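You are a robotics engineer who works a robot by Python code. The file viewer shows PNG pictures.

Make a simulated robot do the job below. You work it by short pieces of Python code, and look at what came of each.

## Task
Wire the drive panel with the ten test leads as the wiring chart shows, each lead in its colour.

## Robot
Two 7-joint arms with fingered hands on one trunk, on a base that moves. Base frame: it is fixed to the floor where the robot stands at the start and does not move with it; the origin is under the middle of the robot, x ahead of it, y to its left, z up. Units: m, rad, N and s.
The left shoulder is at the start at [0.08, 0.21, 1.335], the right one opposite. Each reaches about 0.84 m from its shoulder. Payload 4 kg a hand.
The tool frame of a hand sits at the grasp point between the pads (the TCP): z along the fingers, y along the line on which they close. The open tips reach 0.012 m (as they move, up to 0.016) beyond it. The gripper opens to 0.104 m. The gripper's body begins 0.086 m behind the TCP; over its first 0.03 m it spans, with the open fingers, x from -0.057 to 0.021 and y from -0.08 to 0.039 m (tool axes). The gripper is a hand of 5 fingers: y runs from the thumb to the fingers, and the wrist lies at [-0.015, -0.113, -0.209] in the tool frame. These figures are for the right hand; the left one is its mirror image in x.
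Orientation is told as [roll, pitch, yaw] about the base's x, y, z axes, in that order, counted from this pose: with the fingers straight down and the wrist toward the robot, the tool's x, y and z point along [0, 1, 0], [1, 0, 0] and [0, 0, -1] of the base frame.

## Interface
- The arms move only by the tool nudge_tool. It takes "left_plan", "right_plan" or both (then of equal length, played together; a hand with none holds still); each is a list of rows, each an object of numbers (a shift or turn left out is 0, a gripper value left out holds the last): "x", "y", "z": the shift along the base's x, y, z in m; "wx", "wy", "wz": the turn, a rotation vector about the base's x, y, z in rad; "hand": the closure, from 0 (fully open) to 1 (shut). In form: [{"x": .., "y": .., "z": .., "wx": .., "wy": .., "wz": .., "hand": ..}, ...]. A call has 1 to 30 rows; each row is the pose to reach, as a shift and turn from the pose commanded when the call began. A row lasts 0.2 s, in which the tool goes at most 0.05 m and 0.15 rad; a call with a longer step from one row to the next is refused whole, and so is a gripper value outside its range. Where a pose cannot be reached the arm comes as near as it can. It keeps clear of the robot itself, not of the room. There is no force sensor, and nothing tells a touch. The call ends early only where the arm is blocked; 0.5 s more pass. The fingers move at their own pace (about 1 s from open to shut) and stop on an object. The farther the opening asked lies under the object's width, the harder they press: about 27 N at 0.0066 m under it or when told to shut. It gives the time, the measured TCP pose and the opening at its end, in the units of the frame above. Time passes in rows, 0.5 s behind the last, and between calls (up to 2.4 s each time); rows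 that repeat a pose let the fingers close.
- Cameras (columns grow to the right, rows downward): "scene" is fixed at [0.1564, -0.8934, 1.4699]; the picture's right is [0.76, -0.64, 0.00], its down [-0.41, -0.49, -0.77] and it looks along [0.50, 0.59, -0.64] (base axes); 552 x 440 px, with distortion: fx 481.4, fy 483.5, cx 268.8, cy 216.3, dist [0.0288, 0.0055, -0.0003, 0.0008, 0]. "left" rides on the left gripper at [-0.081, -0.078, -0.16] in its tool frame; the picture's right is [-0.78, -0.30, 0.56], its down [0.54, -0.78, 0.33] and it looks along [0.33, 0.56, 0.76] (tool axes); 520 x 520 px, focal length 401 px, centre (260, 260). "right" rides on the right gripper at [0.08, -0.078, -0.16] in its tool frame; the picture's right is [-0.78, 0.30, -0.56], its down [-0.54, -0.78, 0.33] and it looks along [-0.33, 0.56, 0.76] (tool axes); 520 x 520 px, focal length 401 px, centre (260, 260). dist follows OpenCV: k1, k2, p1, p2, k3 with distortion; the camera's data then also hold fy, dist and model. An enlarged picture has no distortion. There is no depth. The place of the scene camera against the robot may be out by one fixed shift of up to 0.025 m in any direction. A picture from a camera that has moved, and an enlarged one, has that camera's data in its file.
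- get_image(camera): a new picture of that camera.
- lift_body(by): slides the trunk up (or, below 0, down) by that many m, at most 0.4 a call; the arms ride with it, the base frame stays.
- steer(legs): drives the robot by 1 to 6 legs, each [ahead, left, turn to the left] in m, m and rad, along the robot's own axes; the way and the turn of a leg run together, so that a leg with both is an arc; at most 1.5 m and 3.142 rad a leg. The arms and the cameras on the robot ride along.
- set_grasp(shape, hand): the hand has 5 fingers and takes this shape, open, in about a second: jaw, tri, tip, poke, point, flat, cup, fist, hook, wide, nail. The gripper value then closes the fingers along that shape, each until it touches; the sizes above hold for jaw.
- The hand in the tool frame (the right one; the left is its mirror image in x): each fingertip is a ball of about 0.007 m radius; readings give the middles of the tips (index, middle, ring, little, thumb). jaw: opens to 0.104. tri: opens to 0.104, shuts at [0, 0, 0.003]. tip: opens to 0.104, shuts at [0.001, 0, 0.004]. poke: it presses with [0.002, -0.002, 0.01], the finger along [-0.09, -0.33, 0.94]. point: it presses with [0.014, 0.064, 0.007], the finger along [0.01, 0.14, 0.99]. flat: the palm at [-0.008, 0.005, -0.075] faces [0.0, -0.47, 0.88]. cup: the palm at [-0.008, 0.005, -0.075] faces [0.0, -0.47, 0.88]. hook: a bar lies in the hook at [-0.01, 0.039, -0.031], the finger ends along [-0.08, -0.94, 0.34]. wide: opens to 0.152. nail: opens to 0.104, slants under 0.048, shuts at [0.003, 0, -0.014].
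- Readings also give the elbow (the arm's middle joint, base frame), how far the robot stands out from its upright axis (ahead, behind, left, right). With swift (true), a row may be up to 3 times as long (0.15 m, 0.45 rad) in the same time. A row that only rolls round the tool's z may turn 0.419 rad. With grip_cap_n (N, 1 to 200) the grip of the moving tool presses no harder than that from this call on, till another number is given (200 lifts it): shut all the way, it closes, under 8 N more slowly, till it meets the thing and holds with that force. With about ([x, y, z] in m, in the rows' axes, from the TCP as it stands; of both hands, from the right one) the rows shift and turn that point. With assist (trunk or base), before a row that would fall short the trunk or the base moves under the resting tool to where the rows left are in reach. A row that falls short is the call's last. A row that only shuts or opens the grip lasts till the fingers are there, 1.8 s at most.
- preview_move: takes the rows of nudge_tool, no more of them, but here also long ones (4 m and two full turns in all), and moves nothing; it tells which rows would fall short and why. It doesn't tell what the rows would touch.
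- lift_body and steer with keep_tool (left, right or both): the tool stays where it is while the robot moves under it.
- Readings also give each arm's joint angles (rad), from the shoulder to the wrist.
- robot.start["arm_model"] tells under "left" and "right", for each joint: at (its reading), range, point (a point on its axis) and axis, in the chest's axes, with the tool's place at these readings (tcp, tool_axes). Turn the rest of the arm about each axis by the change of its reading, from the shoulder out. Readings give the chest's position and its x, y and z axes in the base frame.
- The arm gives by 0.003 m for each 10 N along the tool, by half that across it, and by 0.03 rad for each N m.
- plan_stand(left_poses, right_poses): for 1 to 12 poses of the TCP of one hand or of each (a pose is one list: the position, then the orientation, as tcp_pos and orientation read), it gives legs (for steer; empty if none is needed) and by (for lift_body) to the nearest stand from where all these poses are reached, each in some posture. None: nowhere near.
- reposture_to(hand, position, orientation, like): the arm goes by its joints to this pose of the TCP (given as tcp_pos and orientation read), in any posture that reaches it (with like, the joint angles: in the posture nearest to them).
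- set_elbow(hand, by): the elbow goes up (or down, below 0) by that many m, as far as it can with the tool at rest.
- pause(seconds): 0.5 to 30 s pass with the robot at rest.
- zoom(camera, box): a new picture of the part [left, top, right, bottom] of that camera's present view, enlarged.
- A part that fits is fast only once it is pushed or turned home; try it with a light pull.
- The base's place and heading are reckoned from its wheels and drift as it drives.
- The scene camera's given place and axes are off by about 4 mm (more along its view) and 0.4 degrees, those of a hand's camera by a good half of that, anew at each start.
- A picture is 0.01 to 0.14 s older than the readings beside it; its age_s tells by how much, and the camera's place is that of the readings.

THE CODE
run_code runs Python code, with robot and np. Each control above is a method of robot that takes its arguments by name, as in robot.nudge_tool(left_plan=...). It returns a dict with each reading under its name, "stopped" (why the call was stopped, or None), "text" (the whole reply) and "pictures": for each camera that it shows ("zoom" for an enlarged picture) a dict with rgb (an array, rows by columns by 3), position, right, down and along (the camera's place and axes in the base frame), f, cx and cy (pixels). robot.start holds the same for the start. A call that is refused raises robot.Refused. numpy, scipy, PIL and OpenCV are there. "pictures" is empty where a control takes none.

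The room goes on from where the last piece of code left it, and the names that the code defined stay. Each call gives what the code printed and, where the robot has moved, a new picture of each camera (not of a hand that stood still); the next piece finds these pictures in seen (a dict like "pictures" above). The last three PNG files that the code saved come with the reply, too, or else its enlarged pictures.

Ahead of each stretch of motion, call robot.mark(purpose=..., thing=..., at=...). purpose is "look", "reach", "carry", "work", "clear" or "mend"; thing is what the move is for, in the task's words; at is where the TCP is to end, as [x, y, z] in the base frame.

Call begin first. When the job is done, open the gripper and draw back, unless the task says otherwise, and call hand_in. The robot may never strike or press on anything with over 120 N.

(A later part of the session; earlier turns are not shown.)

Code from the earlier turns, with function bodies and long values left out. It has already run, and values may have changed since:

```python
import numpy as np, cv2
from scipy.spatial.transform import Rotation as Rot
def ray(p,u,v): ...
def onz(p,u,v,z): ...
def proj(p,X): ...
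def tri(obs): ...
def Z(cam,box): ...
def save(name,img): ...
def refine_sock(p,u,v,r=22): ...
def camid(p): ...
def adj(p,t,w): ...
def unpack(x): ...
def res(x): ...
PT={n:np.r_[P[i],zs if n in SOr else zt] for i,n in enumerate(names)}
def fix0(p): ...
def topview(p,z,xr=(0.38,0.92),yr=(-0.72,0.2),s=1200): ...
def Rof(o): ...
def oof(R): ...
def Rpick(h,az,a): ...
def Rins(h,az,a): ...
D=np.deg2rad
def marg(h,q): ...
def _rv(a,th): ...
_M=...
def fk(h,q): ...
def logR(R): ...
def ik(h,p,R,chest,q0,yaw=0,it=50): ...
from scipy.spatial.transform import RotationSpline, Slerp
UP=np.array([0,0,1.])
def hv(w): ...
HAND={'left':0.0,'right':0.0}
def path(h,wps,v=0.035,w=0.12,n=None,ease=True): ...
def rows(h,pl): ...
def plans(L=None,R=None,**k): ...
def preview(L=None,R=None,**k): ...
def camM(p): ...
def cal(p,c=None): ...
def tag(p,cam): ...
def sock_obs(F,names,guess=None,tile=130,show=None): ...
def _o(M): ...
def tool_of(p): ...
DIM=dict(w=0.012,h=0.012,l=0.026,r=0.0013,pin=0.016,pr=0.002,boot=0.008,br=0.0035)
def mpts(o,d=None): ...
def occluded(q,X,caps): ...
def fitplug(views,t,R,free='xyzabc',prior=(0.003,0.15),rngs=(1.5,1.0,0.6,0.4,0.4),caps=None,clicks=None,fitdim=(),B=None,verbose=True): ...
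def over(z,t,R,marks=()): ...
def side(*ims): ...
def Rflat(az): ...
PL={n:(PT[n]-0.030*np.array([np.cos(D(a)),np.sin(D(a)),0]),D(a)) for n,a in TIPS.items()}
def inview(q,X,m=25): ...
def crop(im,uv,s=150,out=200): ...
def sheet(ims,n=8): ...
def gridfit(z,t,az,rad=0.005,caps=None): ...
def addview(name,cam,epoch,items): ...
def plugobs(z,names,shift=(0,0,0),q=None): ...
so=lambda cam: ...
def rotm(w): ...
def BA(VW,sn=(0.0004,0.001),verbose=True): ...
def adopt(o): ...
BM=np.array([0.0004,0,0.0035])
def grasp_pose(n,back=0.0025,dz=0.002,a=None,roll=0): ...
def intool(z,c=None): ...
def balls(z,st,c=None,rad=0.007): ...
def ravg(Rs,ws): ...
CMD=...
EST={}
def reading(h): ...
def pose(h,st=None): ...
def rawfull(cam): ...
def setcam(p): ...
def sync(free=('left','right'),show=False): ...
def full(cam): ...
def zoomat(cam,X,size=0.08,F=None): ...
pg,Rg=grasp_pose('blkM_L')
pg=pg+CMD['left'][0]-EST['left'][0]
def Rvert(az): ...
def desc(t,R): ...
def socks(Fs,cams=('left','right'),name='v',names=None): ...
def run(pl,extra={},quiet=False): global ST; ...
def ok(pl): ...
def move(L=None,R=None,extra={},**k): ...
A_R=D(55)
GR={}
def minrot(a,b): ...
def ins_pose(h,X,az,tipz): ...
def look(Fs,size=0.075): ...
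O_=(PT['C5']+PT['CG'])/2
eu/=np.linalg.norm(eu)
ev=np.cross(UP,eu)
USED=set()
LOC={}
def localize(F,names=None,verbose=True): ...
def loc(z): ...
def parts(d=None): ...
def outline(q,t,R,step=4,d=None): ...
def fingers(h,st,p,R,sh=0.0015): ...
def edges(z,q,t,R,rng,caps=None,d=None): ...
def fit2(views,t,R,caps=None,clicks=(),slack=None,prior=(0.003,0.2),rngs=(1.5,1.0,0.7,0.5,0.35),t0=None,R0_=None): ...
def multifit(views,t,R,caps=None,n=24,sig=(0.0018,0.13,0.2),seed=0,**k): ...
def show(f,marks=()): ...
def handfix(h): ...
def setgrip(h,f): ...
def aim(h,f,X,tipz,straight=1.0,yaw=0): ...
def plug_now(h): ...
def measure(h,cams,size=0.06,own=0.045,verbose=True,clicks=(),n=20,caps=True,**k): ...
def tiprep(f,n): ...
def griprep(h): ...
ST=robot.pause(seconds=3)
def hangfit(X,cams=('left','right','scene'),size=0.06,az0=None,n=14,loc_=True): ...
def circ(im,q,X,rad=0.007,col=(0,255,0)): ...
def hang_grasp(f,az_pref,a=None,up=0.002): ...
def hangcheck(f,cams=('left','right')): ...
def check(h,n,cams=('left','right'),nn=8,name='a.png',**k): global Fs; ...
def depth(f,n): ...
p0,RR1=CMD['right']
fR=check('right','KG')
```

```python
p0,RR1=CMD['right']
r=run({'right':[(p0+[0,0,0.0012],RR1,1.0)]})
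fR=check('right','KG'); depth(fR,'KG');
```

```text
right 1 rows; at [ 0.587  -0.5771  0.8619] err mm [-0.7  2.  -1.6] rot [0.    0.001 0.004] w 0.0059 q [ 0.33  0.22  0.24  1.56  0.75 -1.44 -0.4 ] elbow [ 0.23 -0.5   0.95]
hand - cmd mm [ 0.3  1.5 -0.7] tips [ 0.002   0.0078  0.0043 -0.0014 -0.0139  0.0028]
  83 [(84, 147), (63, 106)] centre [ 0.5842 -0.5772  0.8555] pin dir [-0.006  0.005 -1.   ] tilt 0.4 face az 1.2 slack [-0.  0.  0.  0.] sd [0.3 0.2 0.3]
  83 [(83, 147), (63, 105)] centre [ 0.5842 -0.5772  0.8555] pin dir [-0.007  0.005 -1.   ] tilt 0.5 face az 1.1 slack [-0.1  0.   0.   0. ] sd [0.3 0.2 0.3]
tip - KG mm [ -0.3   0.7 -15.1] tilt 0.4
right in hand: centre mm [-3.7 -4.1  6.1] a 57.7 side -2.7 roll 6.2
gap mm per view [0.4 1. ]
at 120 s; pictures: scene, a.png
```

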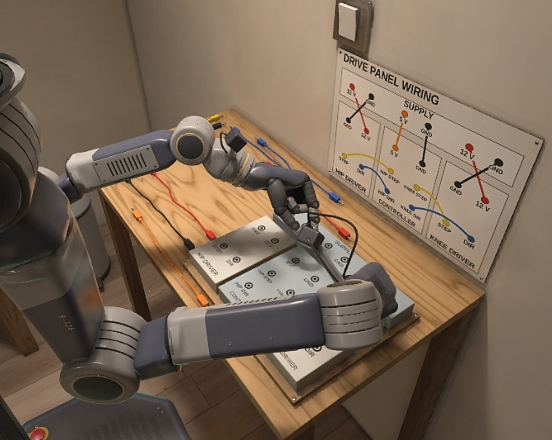

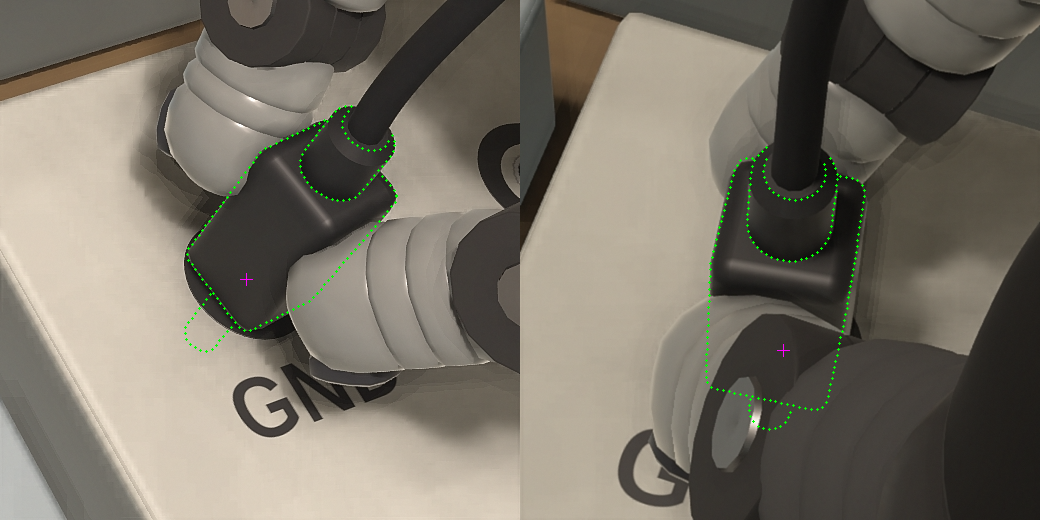

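```python
fL=measure('left',('left','right'),n=12); setgrip('left',fL); griprep('left'); save('a.png',show(fL))
for az in (85,75,65,55):
    pL,RL1=ins_pose('left',PT['SGc'],D(az),-0.02)
    print(az,ok(plans(L=[(pL,RL1,1.0)])))
```

```text
114 [(66, 112), (117, 166)] centre [ 0.6044 -0.4786  0.9161] pin dir [ 0.041 -0.083 -0.996] tilt 5.3 face az 81.5 slack [-0.1  0.1  0.1 -0. ] sd [0.2 0.2 0.2]
  112 [(67, 112), (115, 167)] centre [ 0.6044 -0.4786  0.9161] pin dir [ 0.041 -0.082 -0.996] tilt 5.3 face az 81.8 slack [-0.1  0.1  0.1  0. ] sd [0.2 0.2 0.2]
left in hand: centre mm [-1.3 -0.5  5.3] a 51.0 side -0.8 roll 0.4
85 True
75 True
65 True
55 True
at 120 s; pictures: scene, a.png
```

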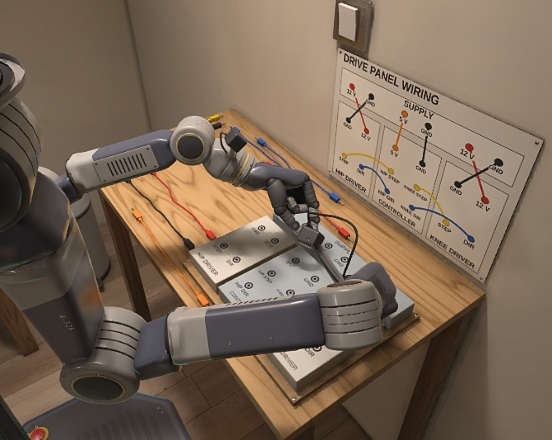

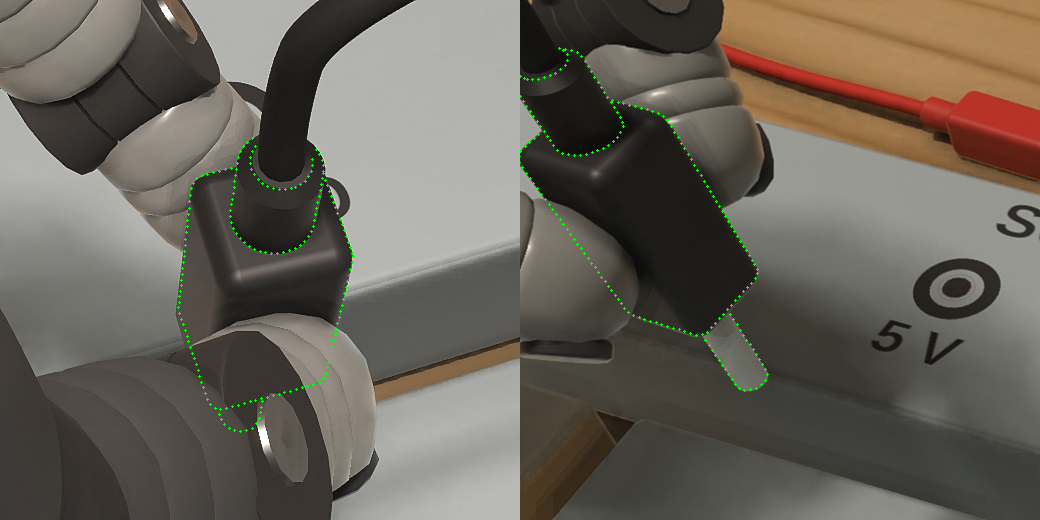

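```python
def release(h,unload=0.002,w=0.028):
    p,R=CMD[h]; return run({h:[(p+[0,0,-unload],R,HAND[h]),(p+[0,0,-unload],R,hv(w))]},quiet=True)
def back(h,d=0.03,up=0.025):
    p,R=CMD[h]; L=-R[:,2]*[1,1,0]; L/=np.linalg.norm(L); return (p+d*L+[0,0,up],R,None,0.015)
USED.add('KG'); GR['right']=None
pv=PT['SGc']+[-0.025,-0.085,0.065]; Rv=Rins('right',D(-100),A_R)
robot.mark(purpose='clear',thing='black plug in knee driver GND',at=list(pv))
r=release('right'); print(r['right_gripper_width'])
pL,RL1=ins_pose('left',PT['SGc'],D(70),0.008)
b=back('right')
robot.mark(purpose='carry',thing='black test lead to supply GND',at=list(pL))
r=move(R=[b,(pv,Rv,None)],L=[(CMD['left'][0]+[0.025,-0.01,0],CMD['left'][1],1.0,0.012),(pL+[0.005,0.06,0.02],RL1,1.0),(pL,RL1,1.0,0.015)],v=0.025)
Fs=sync(show=True)
for c in ('left','right'): localize(Fs[c])
fL=measure('left',('right','left'),n=12); tiprep(fL,'SGc'); setgrip('left',fL); griprep('left')
save('a.png',show(fL,[PT['SGc']]))
```

```text
0.03
left 12 rows; at [ 0.6559 -0.6243  0.8835] err mm [ 0.3 -0.9  1.5] rot [ 0.003 -0.001  0.006] w 0.0049 q [-0.84  0.87  0.41  0.68  0.09 -0.66  0.4 ] elbow [ 0.36 -0.25  1.04]
right 12 rows; at [ 0.6289 -0.712   0.9061] err mm [ 0.3  0.3 -0.8] rot [-0.001 -0.004  0.002] w 0.03 q [ 0.54  0.64  0.29  1.15  0.67 -1.58 -0.47] elbow [ 0.33 -0.58  0.99]
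left tcp-cmd [ 0.3 -0.9  1.5] cam-cmd [-0.6 -0.2  2.1] rot [ 3.1 -0.9  6. ] [ 2.7 -3.9  5.2]
right tcp-cmd [ 0.3  0.3 -0.8] cam-cmd [ 0.3 -0.2 -1. ] rot [-0.6 -4.   1.5] [-4.3 -3.3  2.8]
left no sockets
right 1 sockets; corr [ 0.1  0.3  0.1  0.2 -0.  -0.2] rms mm 0.00
  82 [(90, 148), (59, 114)] centre [ 0.6546 -0.6283  0.8785] pin dir [-0.082  0.038 -0.996] tilt 5.2 face az 70.0 slack [ 0.1 -0.2  0.   0.2] sd [0.2 0.2 0.3]
  82 [(89, 149), (60, 114)] centre [ 0.6546 -0.6283  0.8785] pin dir [-0.08   0.04  -0.996] tilt 5.2 face az 69.8 slack [ 0.1 -0.2  0.   0.2] sd [0.2 0.2 0.3]
tip - SGc mm [-1.4  0.1  8. ] tilt 5.2
left in hand: centre mm [-0.8  0.7  6.4] a 50.6 side -6.0 roll 0.2
at 125 s; pictures: scene, right, left, a.png
```

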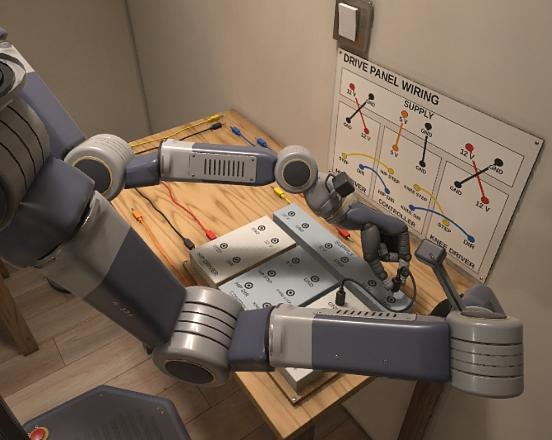

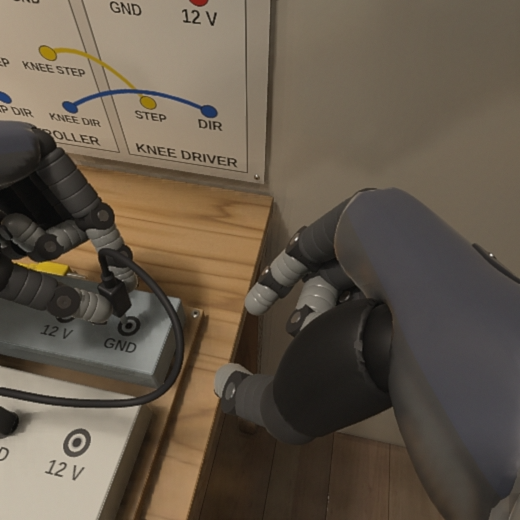

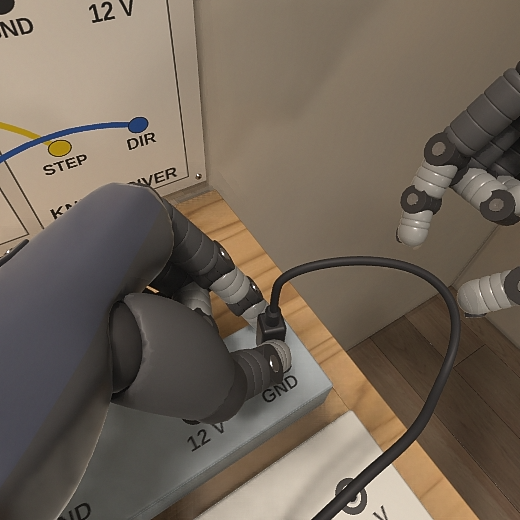

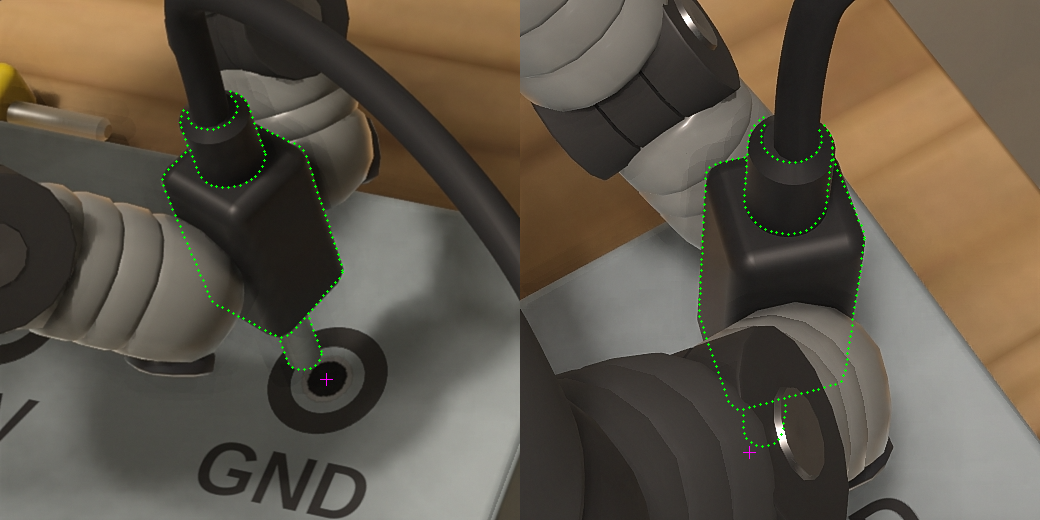

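```python
pL,RL1=aim('left',fL,PT['SGc'],0.002)
r=move(L=[(pL,RL1,1.0)],v=0.005,w=0.05)
def hovercheck(h,n,cams=('left','right'),nn=10,name='a.png',**k):
    global Fs
    Fs=sync()
    for c in cams: localize(Fs[c],verbose=False)
    print('sockets seen',{c:LOC[c][2] for c in cams},'tips',np.array(ST[h+'_fingertips'])[[0,4]].ravel())
    f=measure(h,cams,n=nn,**k); tiprep(f,n); setgrip(h,f); griprep(h); save(name,show(f,[PT[n]])); return f
fL=hovercheck('left','SGc')
```

```text
left 3 rows; at [ 0.6532 -0.6224  0.8765] err mm [-1.  -0.   0.1] rot [-0.001  0.001  0.   ] w 0.0049 q [-0.86  0.8   0.4   0.73  0.14 -0.56  0.34] elbow [ 0.35 -0.24  1.02]
sockets seen {'left': 0, 'right': 1} tips [-0.0007  0.0104  0.0051 -0.0011 -0.0113  0.0034]
  90 [(67, 112), (87, 142)] centre [ 0.6521 -0.6264  0.8725] pin dir [-0.002 -0.    -1.   ] tilt 0.1 face az 69.1 slack [-0.1 -0.1  0.   0.1] sd [0.2 0.2 0.3]
  89 [(69, 112), (84, 142)] centre [ 0.6521 -0.6264  0.8725] pin dir [-0.002  0.002 -1.   ] tilt 0.2 face az 69.0 slack [-0.1 -0.1  0.1  0.1] sd [0.2 0.2 0.3]
tip - SGc mm [-1.6  0.9  1.9] tilt 0.1
left in hand: centre mm [-1.  -0.1  5.8] a 50.6 side -6.0 roll 1.1
at 126 s; pictures: scene, left, a.png
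```

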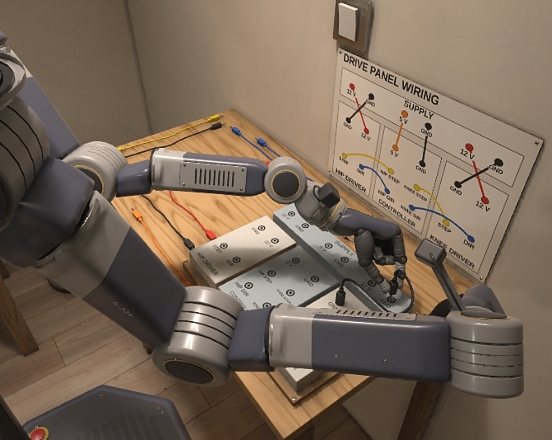

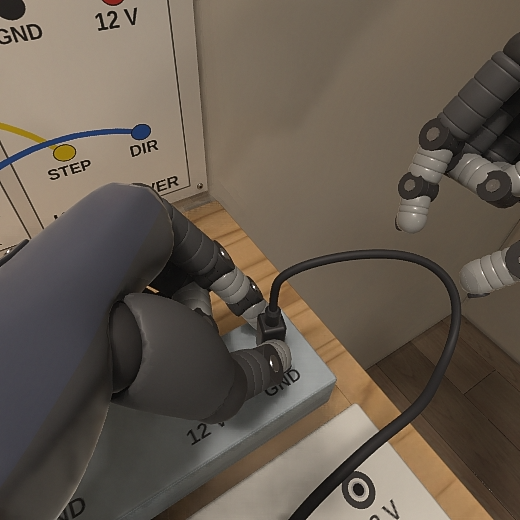

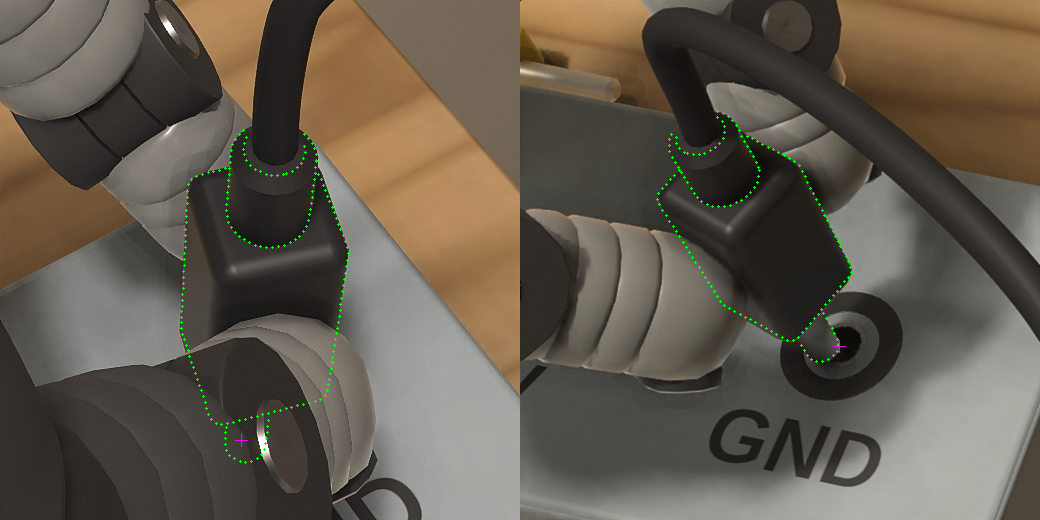

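```python
def half(h,f,n,off=(0,0),to=0.008):
    p1,R1=aim(h,f,PT[n]+[off[0],off[1],0],0.001,straight=0)
    robot.mark(purpose='work',thing='plug into socket '+n,at=list(p1+[0,0,-0.018]))
    return run({h:[(p1,R1,1.0)]+[(p1+[0,0,-d],R1,1.0) for d in np.linspace(0,to+0.001,4)[1:]]})
r=half('left',fL,'SGc',(0.0003,-0.0003))
fL=check('left','SGc')
```

```text
left 4 rows; at [ 0.6573 -0.6224  0.8693] err mm [1.6 1.1 2.8] rot [-0.003  0.002  0.003] w 0.005 q [-0.84  0.82  0.4   0.67  0.16 -0.52  0.31] elbow [ 0.35 -0.25  1.03]
hand - cmd mm [1.8 0.6 2.9] tips [-0.0007  0.0104  0.0051 -0.0011 -0.0113  0.0034]
  72 [(67, 113), (72, 144)] centre [ 0.6563 -0.6277  0.8656] pin dir [-0.062  0.014 -0.998] tilt 3.6 face az 72.0 slack [-0.3 -0.3 -0.   0.4] sd [0.3 0.2 0.3]
  70 [(67, 113), (70, 144)] centre [ 0.6563 -0.6277  0.8656] pin dir [-0.062  0.014 -0.998] tilt 3.6 face az 72.1 slack [-0.2 -0.3 -0.   0.4] sd [0.3 0.2 0.3]
tip - SGc mm [ 0.8 -0.  -5. ] tilt 3.6
left in hand: centre mm [-1.4  0.   6.1] a 50.9 side -9.5 roll 1.7
at 128 s; pictures: scene, left, a.png
```

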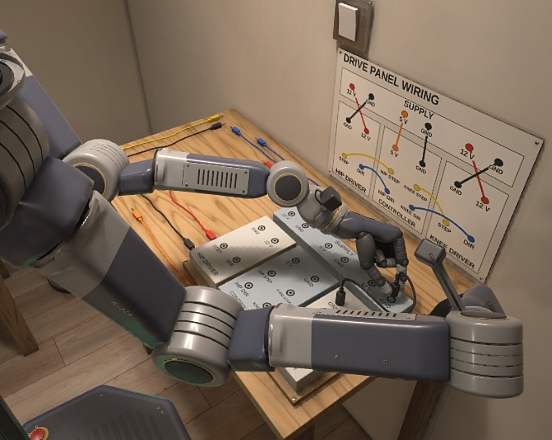

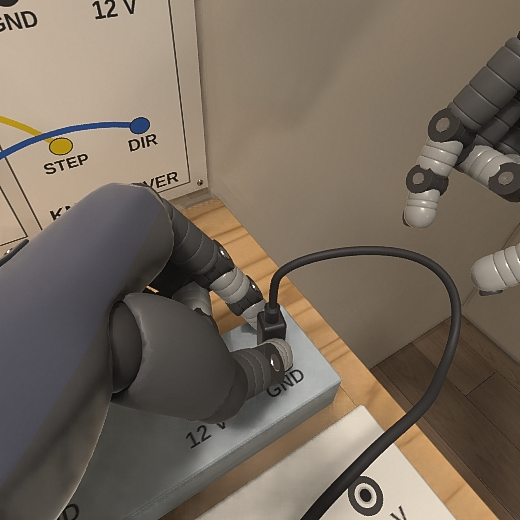

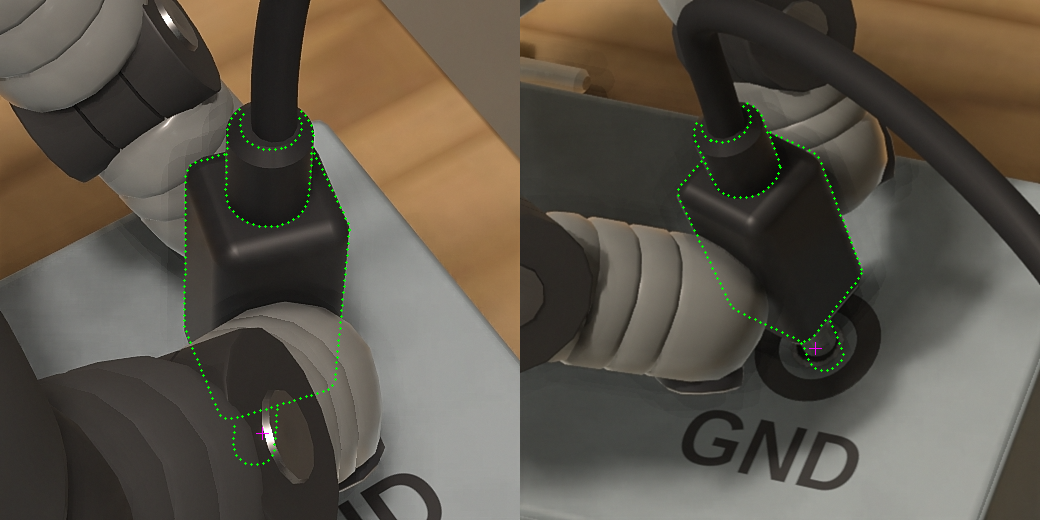

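```python
def home(h,f,n,lag=0.0055,k=1.0):
    ph,_=handfix(h); p0,R0_=CMD[h]; e=(PT[n]-f['t'])*[1,1,0]*k
    rem=f['t'][2]-DIM['l']/2-PT[n][2]; D_=rem+lag-(ph[2]-p0[2]); N=max(2,int(np.ceil(D_/0.003)))
    print('side mm',np.round(e*1000,1),'down mm %.1f'%(D_*1000))
    return run({h:[(p0+e*min(1,2*(i+1)/N)+[0,0,-D_*(i+1)/N],R0_,1.0) for i in range(N)]})
r=home('left',fL,'SGc',k=0.75)
fL=check('left','SGc'); depth(fL,'SGc');
```

```text
side mm [-2.   0.3 -0. ] down mm 13.8
left 5 rows; at [ 0.6563 -0.6221  0.8592] err mm [2.6 1.1 6.5] rot [-0.009 -0.002  0.007] w 0.0057 q [-0.84  0.82  0.4   0.64  0.19 -0.48  0.29] elbow [ 0.36 -0.24  1.02]
hand - cmd mm [2.6 0.7 7.5] tips [-0.0017  0.0104  0.0036 -0.002  -0.0101  0.0034]
  72 [(71, 109), (62, 138)] centre [ 0.655  -0.6271  0.8581] pin dir [-0.024  0.014 -1.   ] tilt 1.6 face az 69.3 slack [-0.1 -0.   0.   0.1] sd [0.3 0.2 0.3]
  71 [(71, 110), (62, 138)] centre [ 0.655  -0.6271  0.8581] pin dir [-0.025  0.015 -1.   ] tilt 1.7 face az 69.3 slack [-0.1 -0.   0.   0.1] sd [0.3 0.2 0.3]
tip - SGc mm [  0.7   0.6 -12.6] tilt 1.6
left in hand: centre mm [-2.3  0.1  4.8] a 49.8 side -7.8 roll 1.3
gap mm per view [5.  5.4]
at 129 s; pictures: scene, left, a.png
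```

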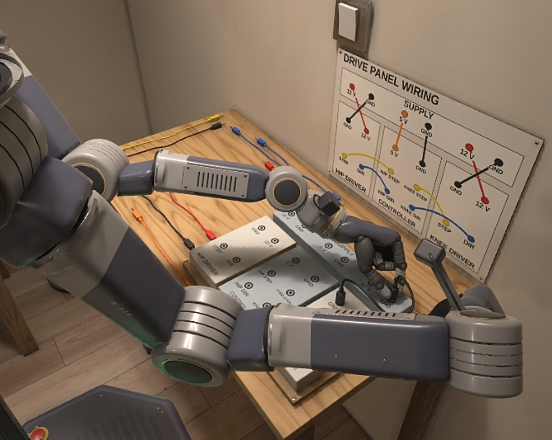

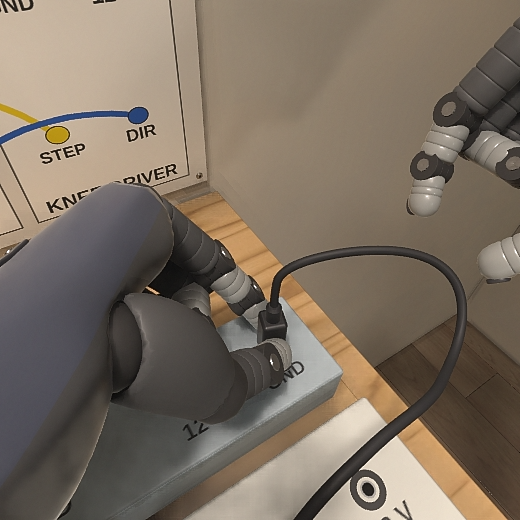

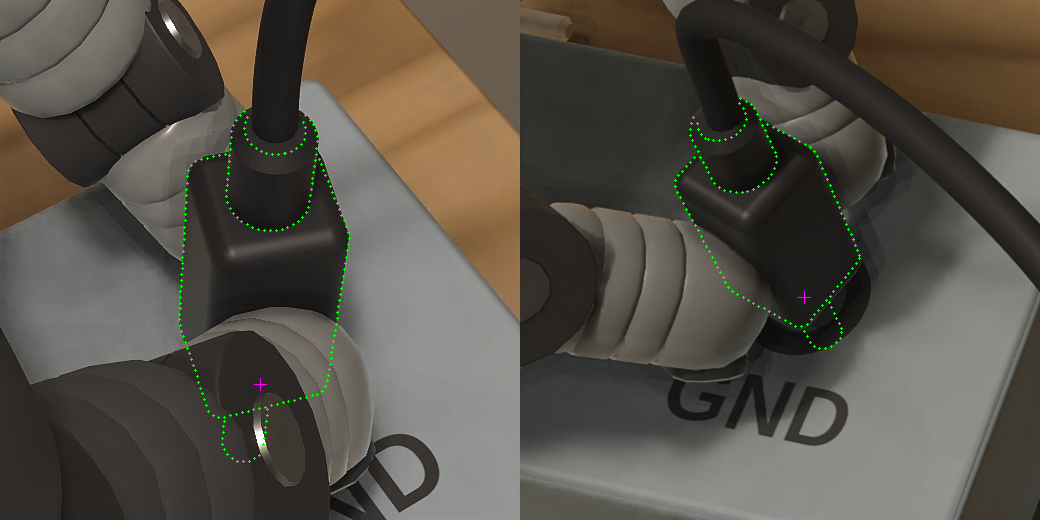

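```python
p0,R1=CMD['left']
r=run({'left':[(p0+[-0.0015,0,-0.0015],R1,1.0),(p0+[-0.0018,0,-0.0045],R1,1.0)]})
fL=check('left','SGc'); depth(fL,'SGc');
```

```text
left 2 rows; at [ 0.655  -0.6237  0.8555] err mm [ 3.1 -0.5  7.3] rot [-0.01  -0.004  0.007] w 0.0058 q [-0.84  0.81  0.4   0.63  0.2  -0.47  0.28] elbow [ 0.35 -0.24  1.02]
hand - cmd mm [2.4 0.1 7.9] tips [-0.0022  0.0101  0.0051 -0.002  -0.0101  0.0034]
  64 [(69, 109), (56, 133)] centre [ 0.6534 -0.6278  0.8541] pin dir [-0.005  0.012 -1.   ] tilt 0.7 face az 69.2 slack [ 0.1  0.1  0.  -0.2] sd [0.3 0.2 0.3]
  60 [(69, 111), (54, 136)] centre [ 0.6534 -0.6277  0.8543] pin dir [-0.002  0.008 -1.   ] tilt 0.4 face az 69.1 slack [ 0.1  0.2  0.1 -0.2] sd [0.3 0.2 0.3]
tip - SGc mm [ -0.4  -0.1 -16.6] tilt 0.7
left in hand: centre mm [-2.3  0.5  4.7] a 49.5 side -6.8 roll 1.4
gap mm per view [-0.2 -1.1]
at 130 s; pictures: scene, left, a.png
```

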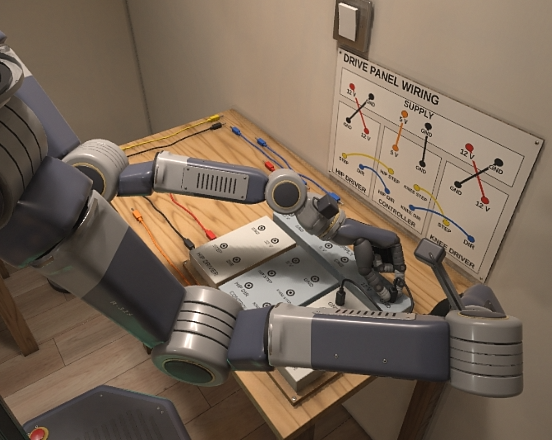

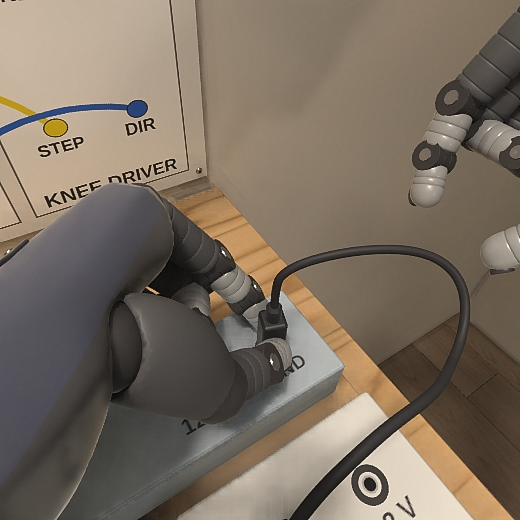

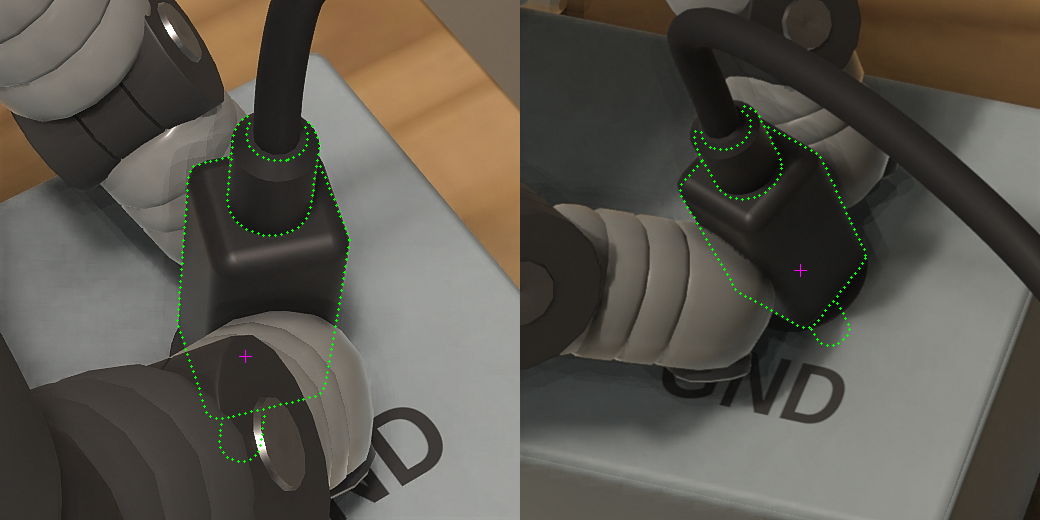

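```python
def tug(h,extra=0.002,pull=0.003):
    ph,_=handfix(h); p0,R1=CMD[h]; d=ph-p0
    r=run({h:[(p0+[0,0,-extra],R1,1.0),(p0+[0,0,-extra],R1,1.0),(p0+d*0.5,R1,1.0),(p0+d*[0.8,0.8,1]+[0,0,pull],R1,1.0)]}); return r
r=tug('left')
fL=check('left','SGc'); depth(fL,'SGc');
```

```text
left 4 rows; at [ 0.654  -0.6231  0.858 ] err mm [ 0.2 -0.  -1.1] rot [-0.     0.002  0.002] w 0.0058 q [-0.84  0.81  0.4   0.65  0.18 -0.5   0.3 ] elbow [ 0.36 -0.24  1.02]
hand - cmd mm [-0.1 -0.4 -1.6] tips [-0.0015  0.0111  0.004  -0.0001 -0.0102  0.0027]
  50 [(64, 112), (51, 138)] centre [ 0.653  -0.6278  0.8545] pin dir [-0.002  0.009 -1.   ] tilt 0.5 face az 69.1 slack [ 0.2  0.3  0.1 -0.4] sd [0.3 0.2 0.3]
  48 [(66, 112), (46, 137)] centre [ 0.653  -0.6279  0.8544] pin dir [-0.001  0.007 -1.   ] tilt 0.4 face az 69.3 slack [ 0.2  0.3  0.1 -0.3] sd [0.3 0.2 0.3]
tip - SGc mm [ -0.7  -0.3 -16.1] tilt 0.5
left in hand: centre mm [-1.4  0.5  5.2] a 50.1 side -6.0 roll 1.2
gap mm per view [-0.1 -1.2]
at 131 s; pictures: scene, a.png
```

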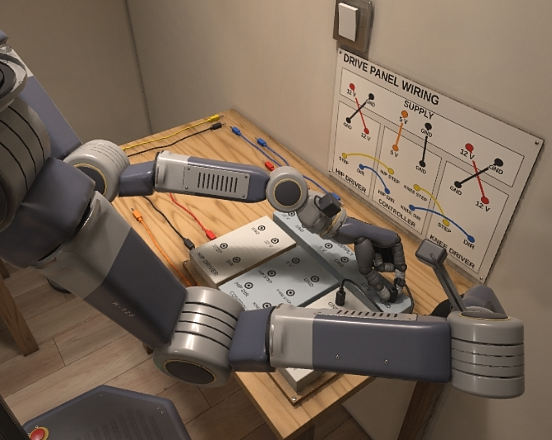

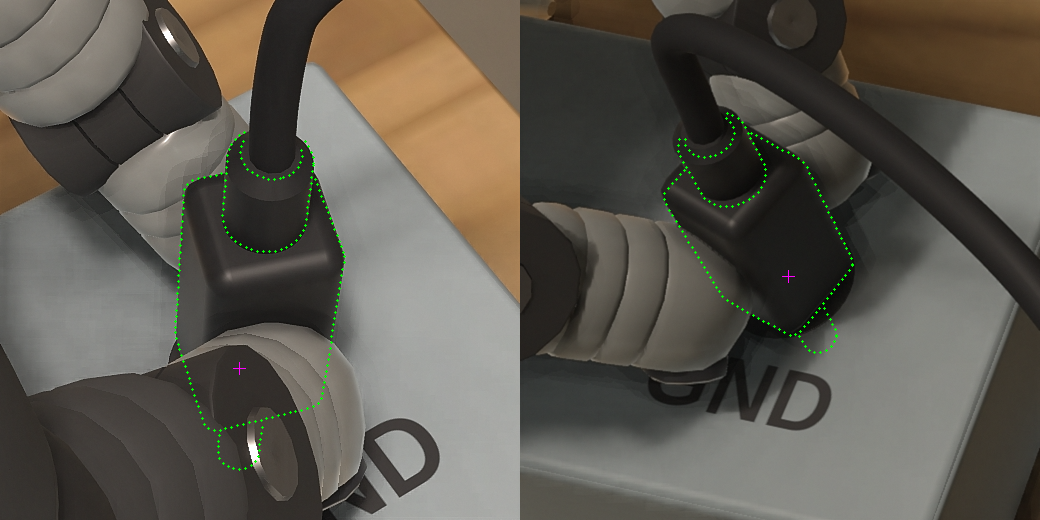

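```python
def simik(h,pl,q,chest=None,yaw=-0.138):
    chest=np.array(ST['chest position']) if chest is None else chest
    Rz=_rv(UP,-yaw); rg=_M[h][5]; q=np.array(q,float); qs=[]
    for p,R,*_ in pl:
        p=Rz@(p-chest); R=Rz@R
        for k in range(6):
            x,Rx,ax,pt=fk(h,q); e=np.r_[p-x,0.3*logR(R@Rx.T)]; J=np.r_[np.cross(ax,x-pt).T,0.3*ax.T]
            dq=J.T@np.linalg.solve(J@J.T+1e-4*np.eye(6),e); m=np.abs(dq).max(); q=q+dq*min(1,0.2/max(m,1e-9))
        qs.append(q.copy())
    return np.array(qs),(Rz.T@pt.T).T+chest
def lin(a,b,n=15):
    s=Slerp([0,1],Rot.from_matrix([a[1],b[1]])); return [(a[0]+(b[0]-a[0])*t,s(t).as_matrix()) for t in np.linspace(0,1,n)]
g0=grasp_pose('red1_L'); qg=np.array([0.18,0.01,-0.1,1.53,-0.66,-0.67,-0.3])
qs,pt=simik('left',lin((pg,Rg),(np.array([0.60,-0.18,1.13]),Rpick('left',D(70),0))),qg); print('test',np.round(qs[-1],2),np.round(pt[3],2))
qs,pt=simik('left',lin(CMD['left'],g0,25),ST['left_joint angles']); qg=qs[-1]; print('at red1',np.round(qg,2),np.round(pt[3],2))
EY=np.array([0,1.,0])
for p in ([0.60,-0.20,1.10],[0.66,-0.20,1.10],[0.62,-0.28,1.12]):
  for az,lean,fw in ((85,20,0),(70,20,0),(55,20,0),(85,10,15),(70,10,15),(85,0,25)):
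        R=_rv(EY,-D(fw))@Rpick('left',D(az),D(-lean)); qs,pt=simik('left',lin(g0,(np.array(p),R)),qg)
        print(p,az,lean,fw,np.round(qs[-1],2),'min q6 %.2f'%qs[:,5].min(),'elbow',np.round(pt[3],2))
```

```text
test [-0.1   0.89  0.02  2.07  0.09 -2.32 -0.05] [ 0.46 -0.12  1.04]
at red1 [-0.86 -0.34  0.44  1.77 -0.89 -1.26  0.41] [0.18 0.02 0.97]
[0.6, -0.2, 1.1] 85 20 0 [-0.6   0.84  0.69  2.15 -0.24 -2.14 -0.12] min q6 -2.14 elbow [ 0.4  -0.23  1.03]
[0.6, -0.2, 1.1] 70 20 0 [-0.54  0.91  0.76  2.05 -0.1  -2.23 -0.34] min q6 -2.23 elbow [ 0.42 -0.22  1.05]
[0.6, -0.2, 1.1] 55 20 0 [-0.48  0.98  0.81  1.92 -0.03 -2.33 -0.56] min q6 -2.33 elbow [ 0.44 -0.22  1.07]
[0.6, -0.2, 1.1] 85 10 15 [-0.72  0.62  0.57  2.31 -0.31 -1.87 -0.09] min q6 -1.87 elbow [ 0.35 -0.2   0.99]
[0.6, -0.2, 1.1] 70 10 15 [-0.64  0.69  0.65  2.27 -0.11 -1.97 -0.37] min q6 -1.97 elbow [ 0.37 -0.21  1.  ]
[0.6, -0.2, 1.1] 85 0 25 [-0.84  0.42  0.45  2.36 -0.53 -1.63  0.01] min q6 -1.63 elbow [ 0.3  -0.16  0.96]
[0.66, -0.2, 1.1] 85 20 0 [-0.56  0.93  0.73  1.92 -0.26 -2.   -0.16] min q6 -2.00 elbow [ 0.42 -0.23  1.05]
[0.66, -0.2, 1.1] 70 20 0 [-0.49  1.    0.78  1.82 -0.14 -2.09 -0.39] min q6 -2.09 elbow [ 0.44 -0.23  1.07]
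[0.66, -0.2, 1.1] 55 20 0 [-0.42  1.07  0.81  1.68 -0.08 -2.18 -0.6 ] min q6 -2.18 elbow [ 0.46 -0.22  1.09]
[0.66, -0.2, 1.1] 85 10 15 [-0.66  0.72  0.63  2.1  -0.29 -1.74 -0.16] min q6 -1.74 elbow [ 0.37 -0.21  1.01]
[0.66, -0.2, 1.1] 70 10 15 [-0.59  0.79  0.69  2.05 -0.12 -1.85 -0.44] min q6 -1.85 elbow [ 0.39 -0.22  1.02]
[0.66, -0.2, 1.1] 85 0 25 [-0.77  0.54  0.54  2.17 -0.45 -1.51 -0.08] min q6 -1.51 elbow [ 0.33 -0.19  0.98]
[0.62, -0.28, 1.12] 85 20 0 [-0.76  0.93  0.59  1.98 -0.38 -2.01  0.06] min q6 -2.01 elbow [ 0.38 -0.26  1.05]
[0.62, -0.28, 1.12] 70 20 0 [-0.69  0.98  0.66  1.91 -0.22 -2.08 -0.17] min q6 -2.08 elbow [ 0.4  -0.26  1.06]
[0.62, -0.28, 1.12] 55 20 0 [-0.63  1.04  0.72  1.8  -0.1  -2.17 -0.38] min q6 -2.17 elbow [ 0.42 -0.26  1.08]
[0.62, -0.28, 1.12] 85 10 15 [-0.85  0.74  0.44  2.1  -0.52 -1.79  0.07] min q6 -1.79 elbow [ 0.35 -0.24  1.01]
[0.62, -0.28, 1.12] 70 10 15 [-0.79  0.79  0.51  2.09 -0.31 -1.85 -0.2 ] min q6 -1.85 elbow [ 0.36 -0.24  1.02]
[0.62, -0.28, 1.12] 85 0 25 [-0.94  0.61  0.33  2.12 -0.74 -1.62  0.13] min q6 -1.62 elbow [ 0.32 -0.21  0.99]
at 131 s; pictures: none, as the robot has not moved
```

```python
A_L=D(50)
def grasp_pose(n,back=0.002,dz=0.0035,a=None,roll=0):
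    t,az=PL[n]; R=Rpick('left',az,A_L if a is None else a); e=np.array([np.cos(az),np.sin(az),0]); R=_rv(e,roll)@R
    return t-back*e+[0,0,dz]-R@BM,R
pg,Rg=grasp_pose('red1_L')
robot.mark(purpose='clear',thing='black plug in supply GND',at=list(CMD['left'][0]+[0.01,0.03,0.025]))
r=release('left'); USED.add('SGc'); GR['left']=None
Fs=sync(); Fa=dict(Fs)
for c in ('left','right'): localize(Fs[c],verbose=False); loc(Fa[c])
WAIT=(np.array([0.56,-0.42,0.97]),Rins('right',D(-115),A_R),hv(0.03))
wl=[back('left'),(np.array([0.62,-0.40,0.96]),Rpick('left',D(80),D(-10)),None),(np.array([0.57,-0.08,0.90]),Rpick('left',PL['red1_L'][1],D(42)),None),(pg+[0,0,0.025],Rg,hv(0.028),0.025)]
wr=[(CMD['right'][0]+[-0.01,0,0.05],CMD['right'][1],None,0.01),(np.array([0.58,-0.58,0.975]),WAIT[1],None,0.02),WAIT]
robot.mark(purpose='reach',thing='red test lead, left plug',at=list(pg))
r=move(L=wl,R=wr,v=0.042,w=0.13)
Fs=sync(show=True)
def pickfit(n,F=None):
    LOC.pop('left',None)
    z=zoomat('left',PL[n][0]+[0,0,0.005],0.07,Fs['left']); caps=fingers('left',ST,*EST['left'])
    t,az,s=gridfit(z,PL[n][0],PL[n][1],rad=0.004,caps=caps); print(n,'seen at',t,'az %.1f'%np.rad2deg(az),'vs map mm',np.round((t-PL[n][0])*1000,1),'az %.1f'%np.rad2deg(PL[n][1]))
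    p,R=EST['left']; ft=np.array(ST['left_fingertips']); save('a.png',over(z,t,Rflat(az),[p+R@ft[0],p+R@ft[4]])); return t,az
t,az=pickfit('red1_L')
save('b.png',side(Fa['left']['rgb'],Fa['right']['rgb']))
```

```text
left 23 rows; at [0.5566 0.006  0.8353] err mm [ 0.2  2.2 -0.1] rot [-0.002  0.     0.002] w 0.0285 q [-0.74 -0.32  0.39  1.86 -0.89 -1.27  0.3 ] elbow [0.17 0.01 0.96]
right 23 rows; at [ 0.5598 -0.4178  0.9726] err mm [-0.2  2.2  2.6] rot [ 0.001 -0.001  0.004] w 0.032 q [-0.08 -0.02 -0.03  2.2   0.19 -1.34  0.65] elbow [ 0.17 -0.48  0.95]
left tcp-cmd [ 0.2  2.2 -0.1] cam-cmd [ 0.5  1.5 -0.9] rot [-1.7  0.1  2.1] [-2.2  0.4  0.5]
right tcp-cmd [-0.2  2.2  2.6] cam-cmd [ 0.2  0.4 -0.1] rot [ 0.6 -1.4  4.3] [ 1.3 -2.6  1.4]
red1_L seen at [0.5577 0.0094 0.805 ] az 86.1 vs map mm [0.9 0.7 0. ] az 85.7
at 139 s; pictures: scene, right, left, a.png, b.png
```

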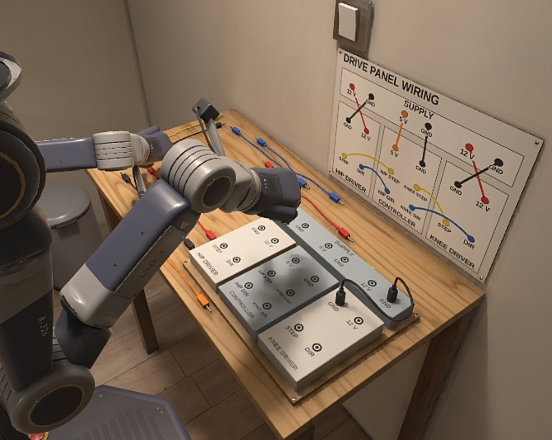

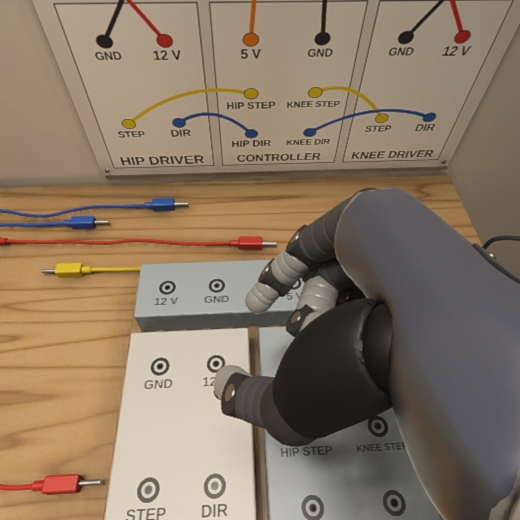

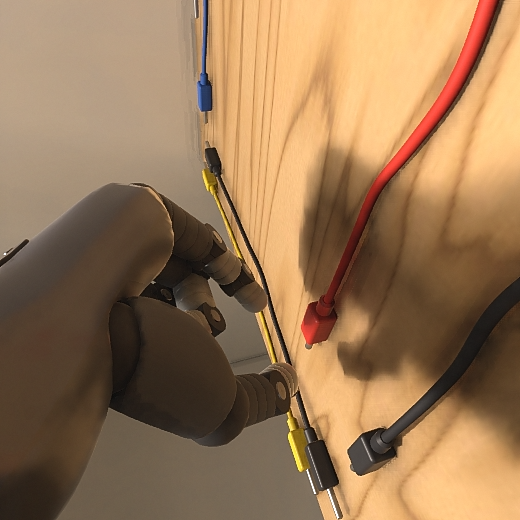

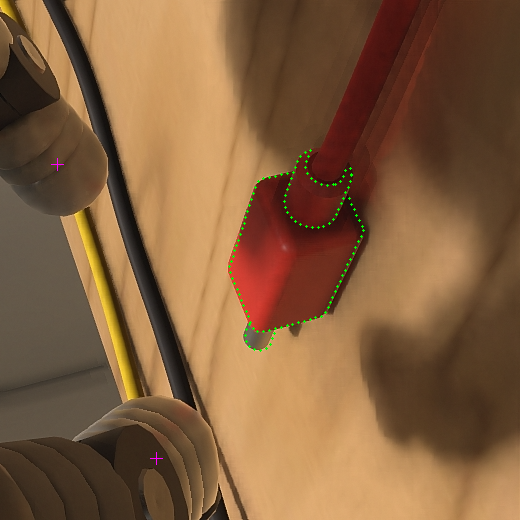

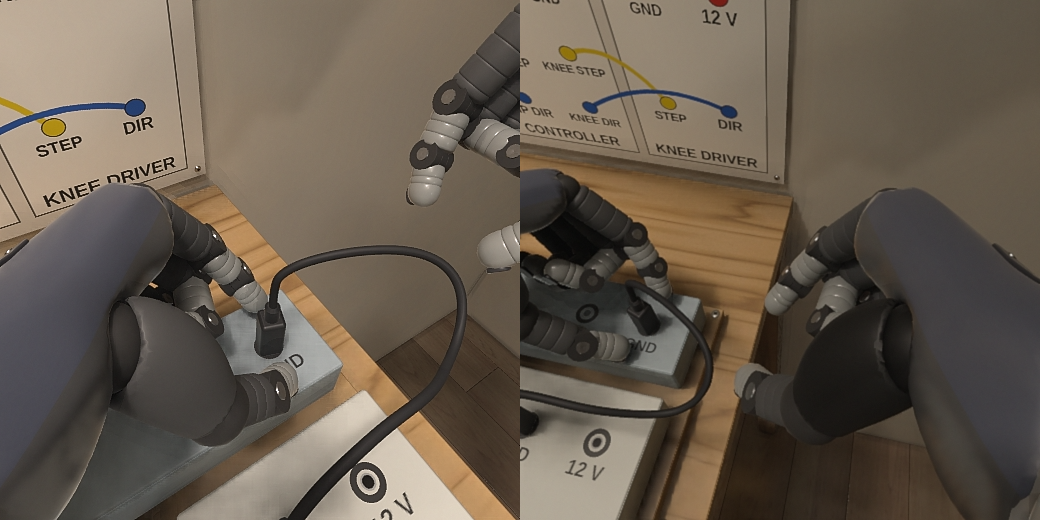

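```python
def uvh(X): d=np.array(X)-O_; return np.round([d@eu*1000,d@ev*1000,d[2]*1000])
def cable3(qa,A,qb,B):
    B=np.array(B,float); s=np.linspace(0,len(B)-1,300); Bd=np.c_[np.interp(s,range(len(B)),B[:,0]),np.interp(s,range(len(B)),B[:,1])]; out=[]
    for k,a in enumerate(A):
        c=[tri([(qa,a[0],a[1]),(qb,b[0],b[1])]) for b in Bd[::3]]; e=np.array([x[1][0] for x in c])+0.002*np.abs(np.linspace(0,1,len(c))-k/(len(A)-1)); i=np.argmin(e); out.append(c[i][0]); print(uvh(c[i][0]),end=' ')
    print(); return np.array(out)
cb1=cable3(Fa['left']['q'],[(275,285),(300,262),(340,252),(385,249),(430,262),(458,290),(458,340),(440,385),(410,410),(370,443),(330,482),(295,517)],Fa['right']['q'],[(114,298),(112,288),(130,290),(160,310),(183,335),(190,365),(185,395),(160,412),(120,414),(60,404),(2,395)])
def pick(n,t,az,**k):
    PL[n]=(t,az); pg,Rg=grasp_pose(n,**k); pc=pg+CMD['left'][0]-EST['left'][0]
    pl=plans(L=[(pc,Rg,HAND['left'])],v=0.009,ease=False); pl['left']+=[(pc,Rg,1.0)]
    r=run(pl,extra=dict(grip_cap_n=10)); print(np.array(r['left_fingertips'])[[0,4]].ravel())
    GR['left']=(Rg.T@(t-pg),Rg.T@Rflat(az)); return pc,Rg
pc,Rg=pick('red1_L',t,az)
Fs=sync(free=('right',)); LOC['left']=(O_,np.zeros(6),0)
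fL=measure('left',('left',),n=4,prior=(0.001,0.05),sig=(0.001,0.05,0.05)); setgrip('left',fL); griprep('left'); save('a.png',show(fL))
```

```text
[136.  75.  46.] [144.  69.  61.] [161.  65.  62.] [177.  57.  62.] [192.  44.  58.] [196.  30.  52.] [185.  16.  42.] [144.   4.  71.] [132.   4.  69.] [121.   5.  59.] [110.   6.  42.] [98.  7. 25.] 
left 4 rows; at [0.5576 0.0041 0.811 ] err mm [0.4 0.2 0.4] rot [-0.     0.004  0.001] w 0.0069 q [-0.74 -0.31  0.37  1.77 -0.92 -1.24  0.37] elbow [0.17 0.01 0.96]
[-0.0027  0.0091  0.0044  0.0002 -0.0145  0.003 ]
  37 [(67, 109)] centre [0.5546 0.0099 0.8057] pin dir [0.071 0.997 0.012] tilt 90.7 face az -58.1 slack [0.  0.1] sd [0.6 0.8 0.4]
  4 [(34, 111)] centre [0.5552 0.0097 0.8052] pin dir [0.06  0.998 0.034] tilt 91.9 face az -137.6 slack [0.  0.1] sd [0.8 0.8 0.5]
left in hand: centre mm [-0.5 -2.6  7.6] a 49.3 side 0.3 roll 0.3
at 141 s; pictures: scene, left, a.png
```

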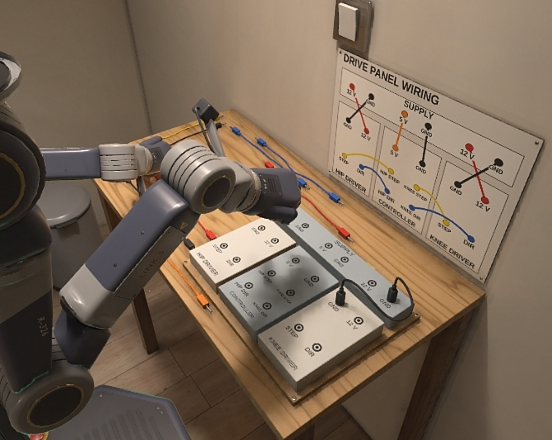

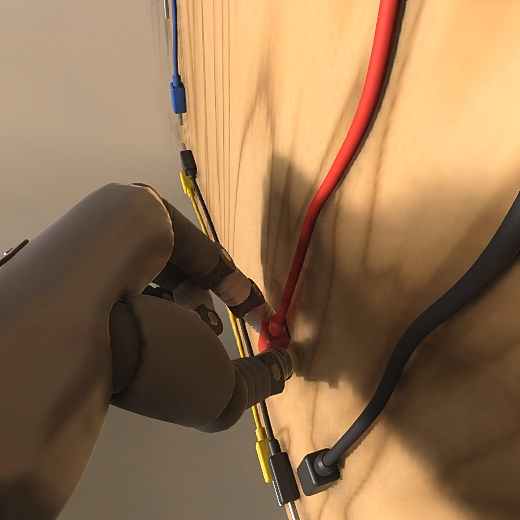

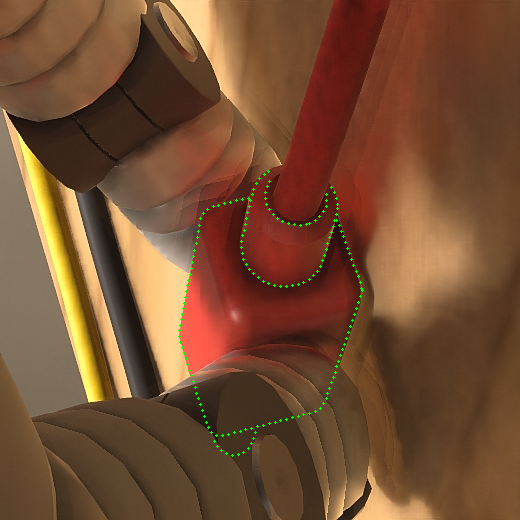

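```python
def Rhang(az=85,lean=5,fw=22): return _rv(EY,-D(fw))@Rpick('left',D(az),D(-lean))
def lift(pc,Rg,H,RH,wait=None,v=0.033):
    mid=pc+(H-pc)*[0.7,0.7,0.55]; Rm=Slerp([0,1],Rot.from_matrix([Rg,RH]))(0.65).as_matrix()
    e=(H-pc)*[1,1,0]; e/=np.linalg.norm(e)
    wl=[(pc+0.005*e+[0,0,0.025],Rg,1.0,0.02),(mid,Rm,1.0),(H+[0,0,-0.04],RH,1.0),(H,RH,1.0,0.012)]
    return move(L=wl,R=wait,v=v,w=0.11)
H=np.array([0.59,-0.21,1.11])
robot.mark(purpose='carry',thing='red test lead',at=list(H))
r=lift(pc,Rg,H,Rhang(),[(np.array([0.535,-0.375,0.945]),WAIT[1],hv(0.03))])
ST=robot.pause(seconds=4)
Fs=sync(show=True)
save('a.png',side(Fs['left']['rgb'],Fs['right']['rgb']))
```

```text
left 17 rows; at [ 0.5911 -0.2102  1.1104] err mm [ 1.1 -0.2  0.4] rot [-0.004  0.002 -0.005] w 0.0087 q [-0.72  0.51  0.34  2.37 -0.44 -1.78  0.03] elbow [ 0.33 -0.17  0.97]
right 17 rows; at [ 0.5339 -0.3752  0.9458] err mm [-1.1 -0.2  0.8] rot [ 0.001 -0.001  0.004] w 0.032 q [-0.18 -0.17 -0.15  2.22  0.01 -1.19  0.82] elbow [ 0.12 -0.49  0.95]
left tcp-cmd [ 1.  -0.2  0.3] cam-cmd [ 0.2 -0.8  0.2] rot [-4.4  1.9 -4.8] [-2.7  1.7 -1.2]
right tcp-cmd [-1.1 -0.3  1. ] cam-cmd [ 0.5  0.2 -0.1] rot [ 0.6 -1.4  4.3] [ 0.2 -1.6 -0.2]
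at 150 s; pictures: scene, right, left, a.png
```

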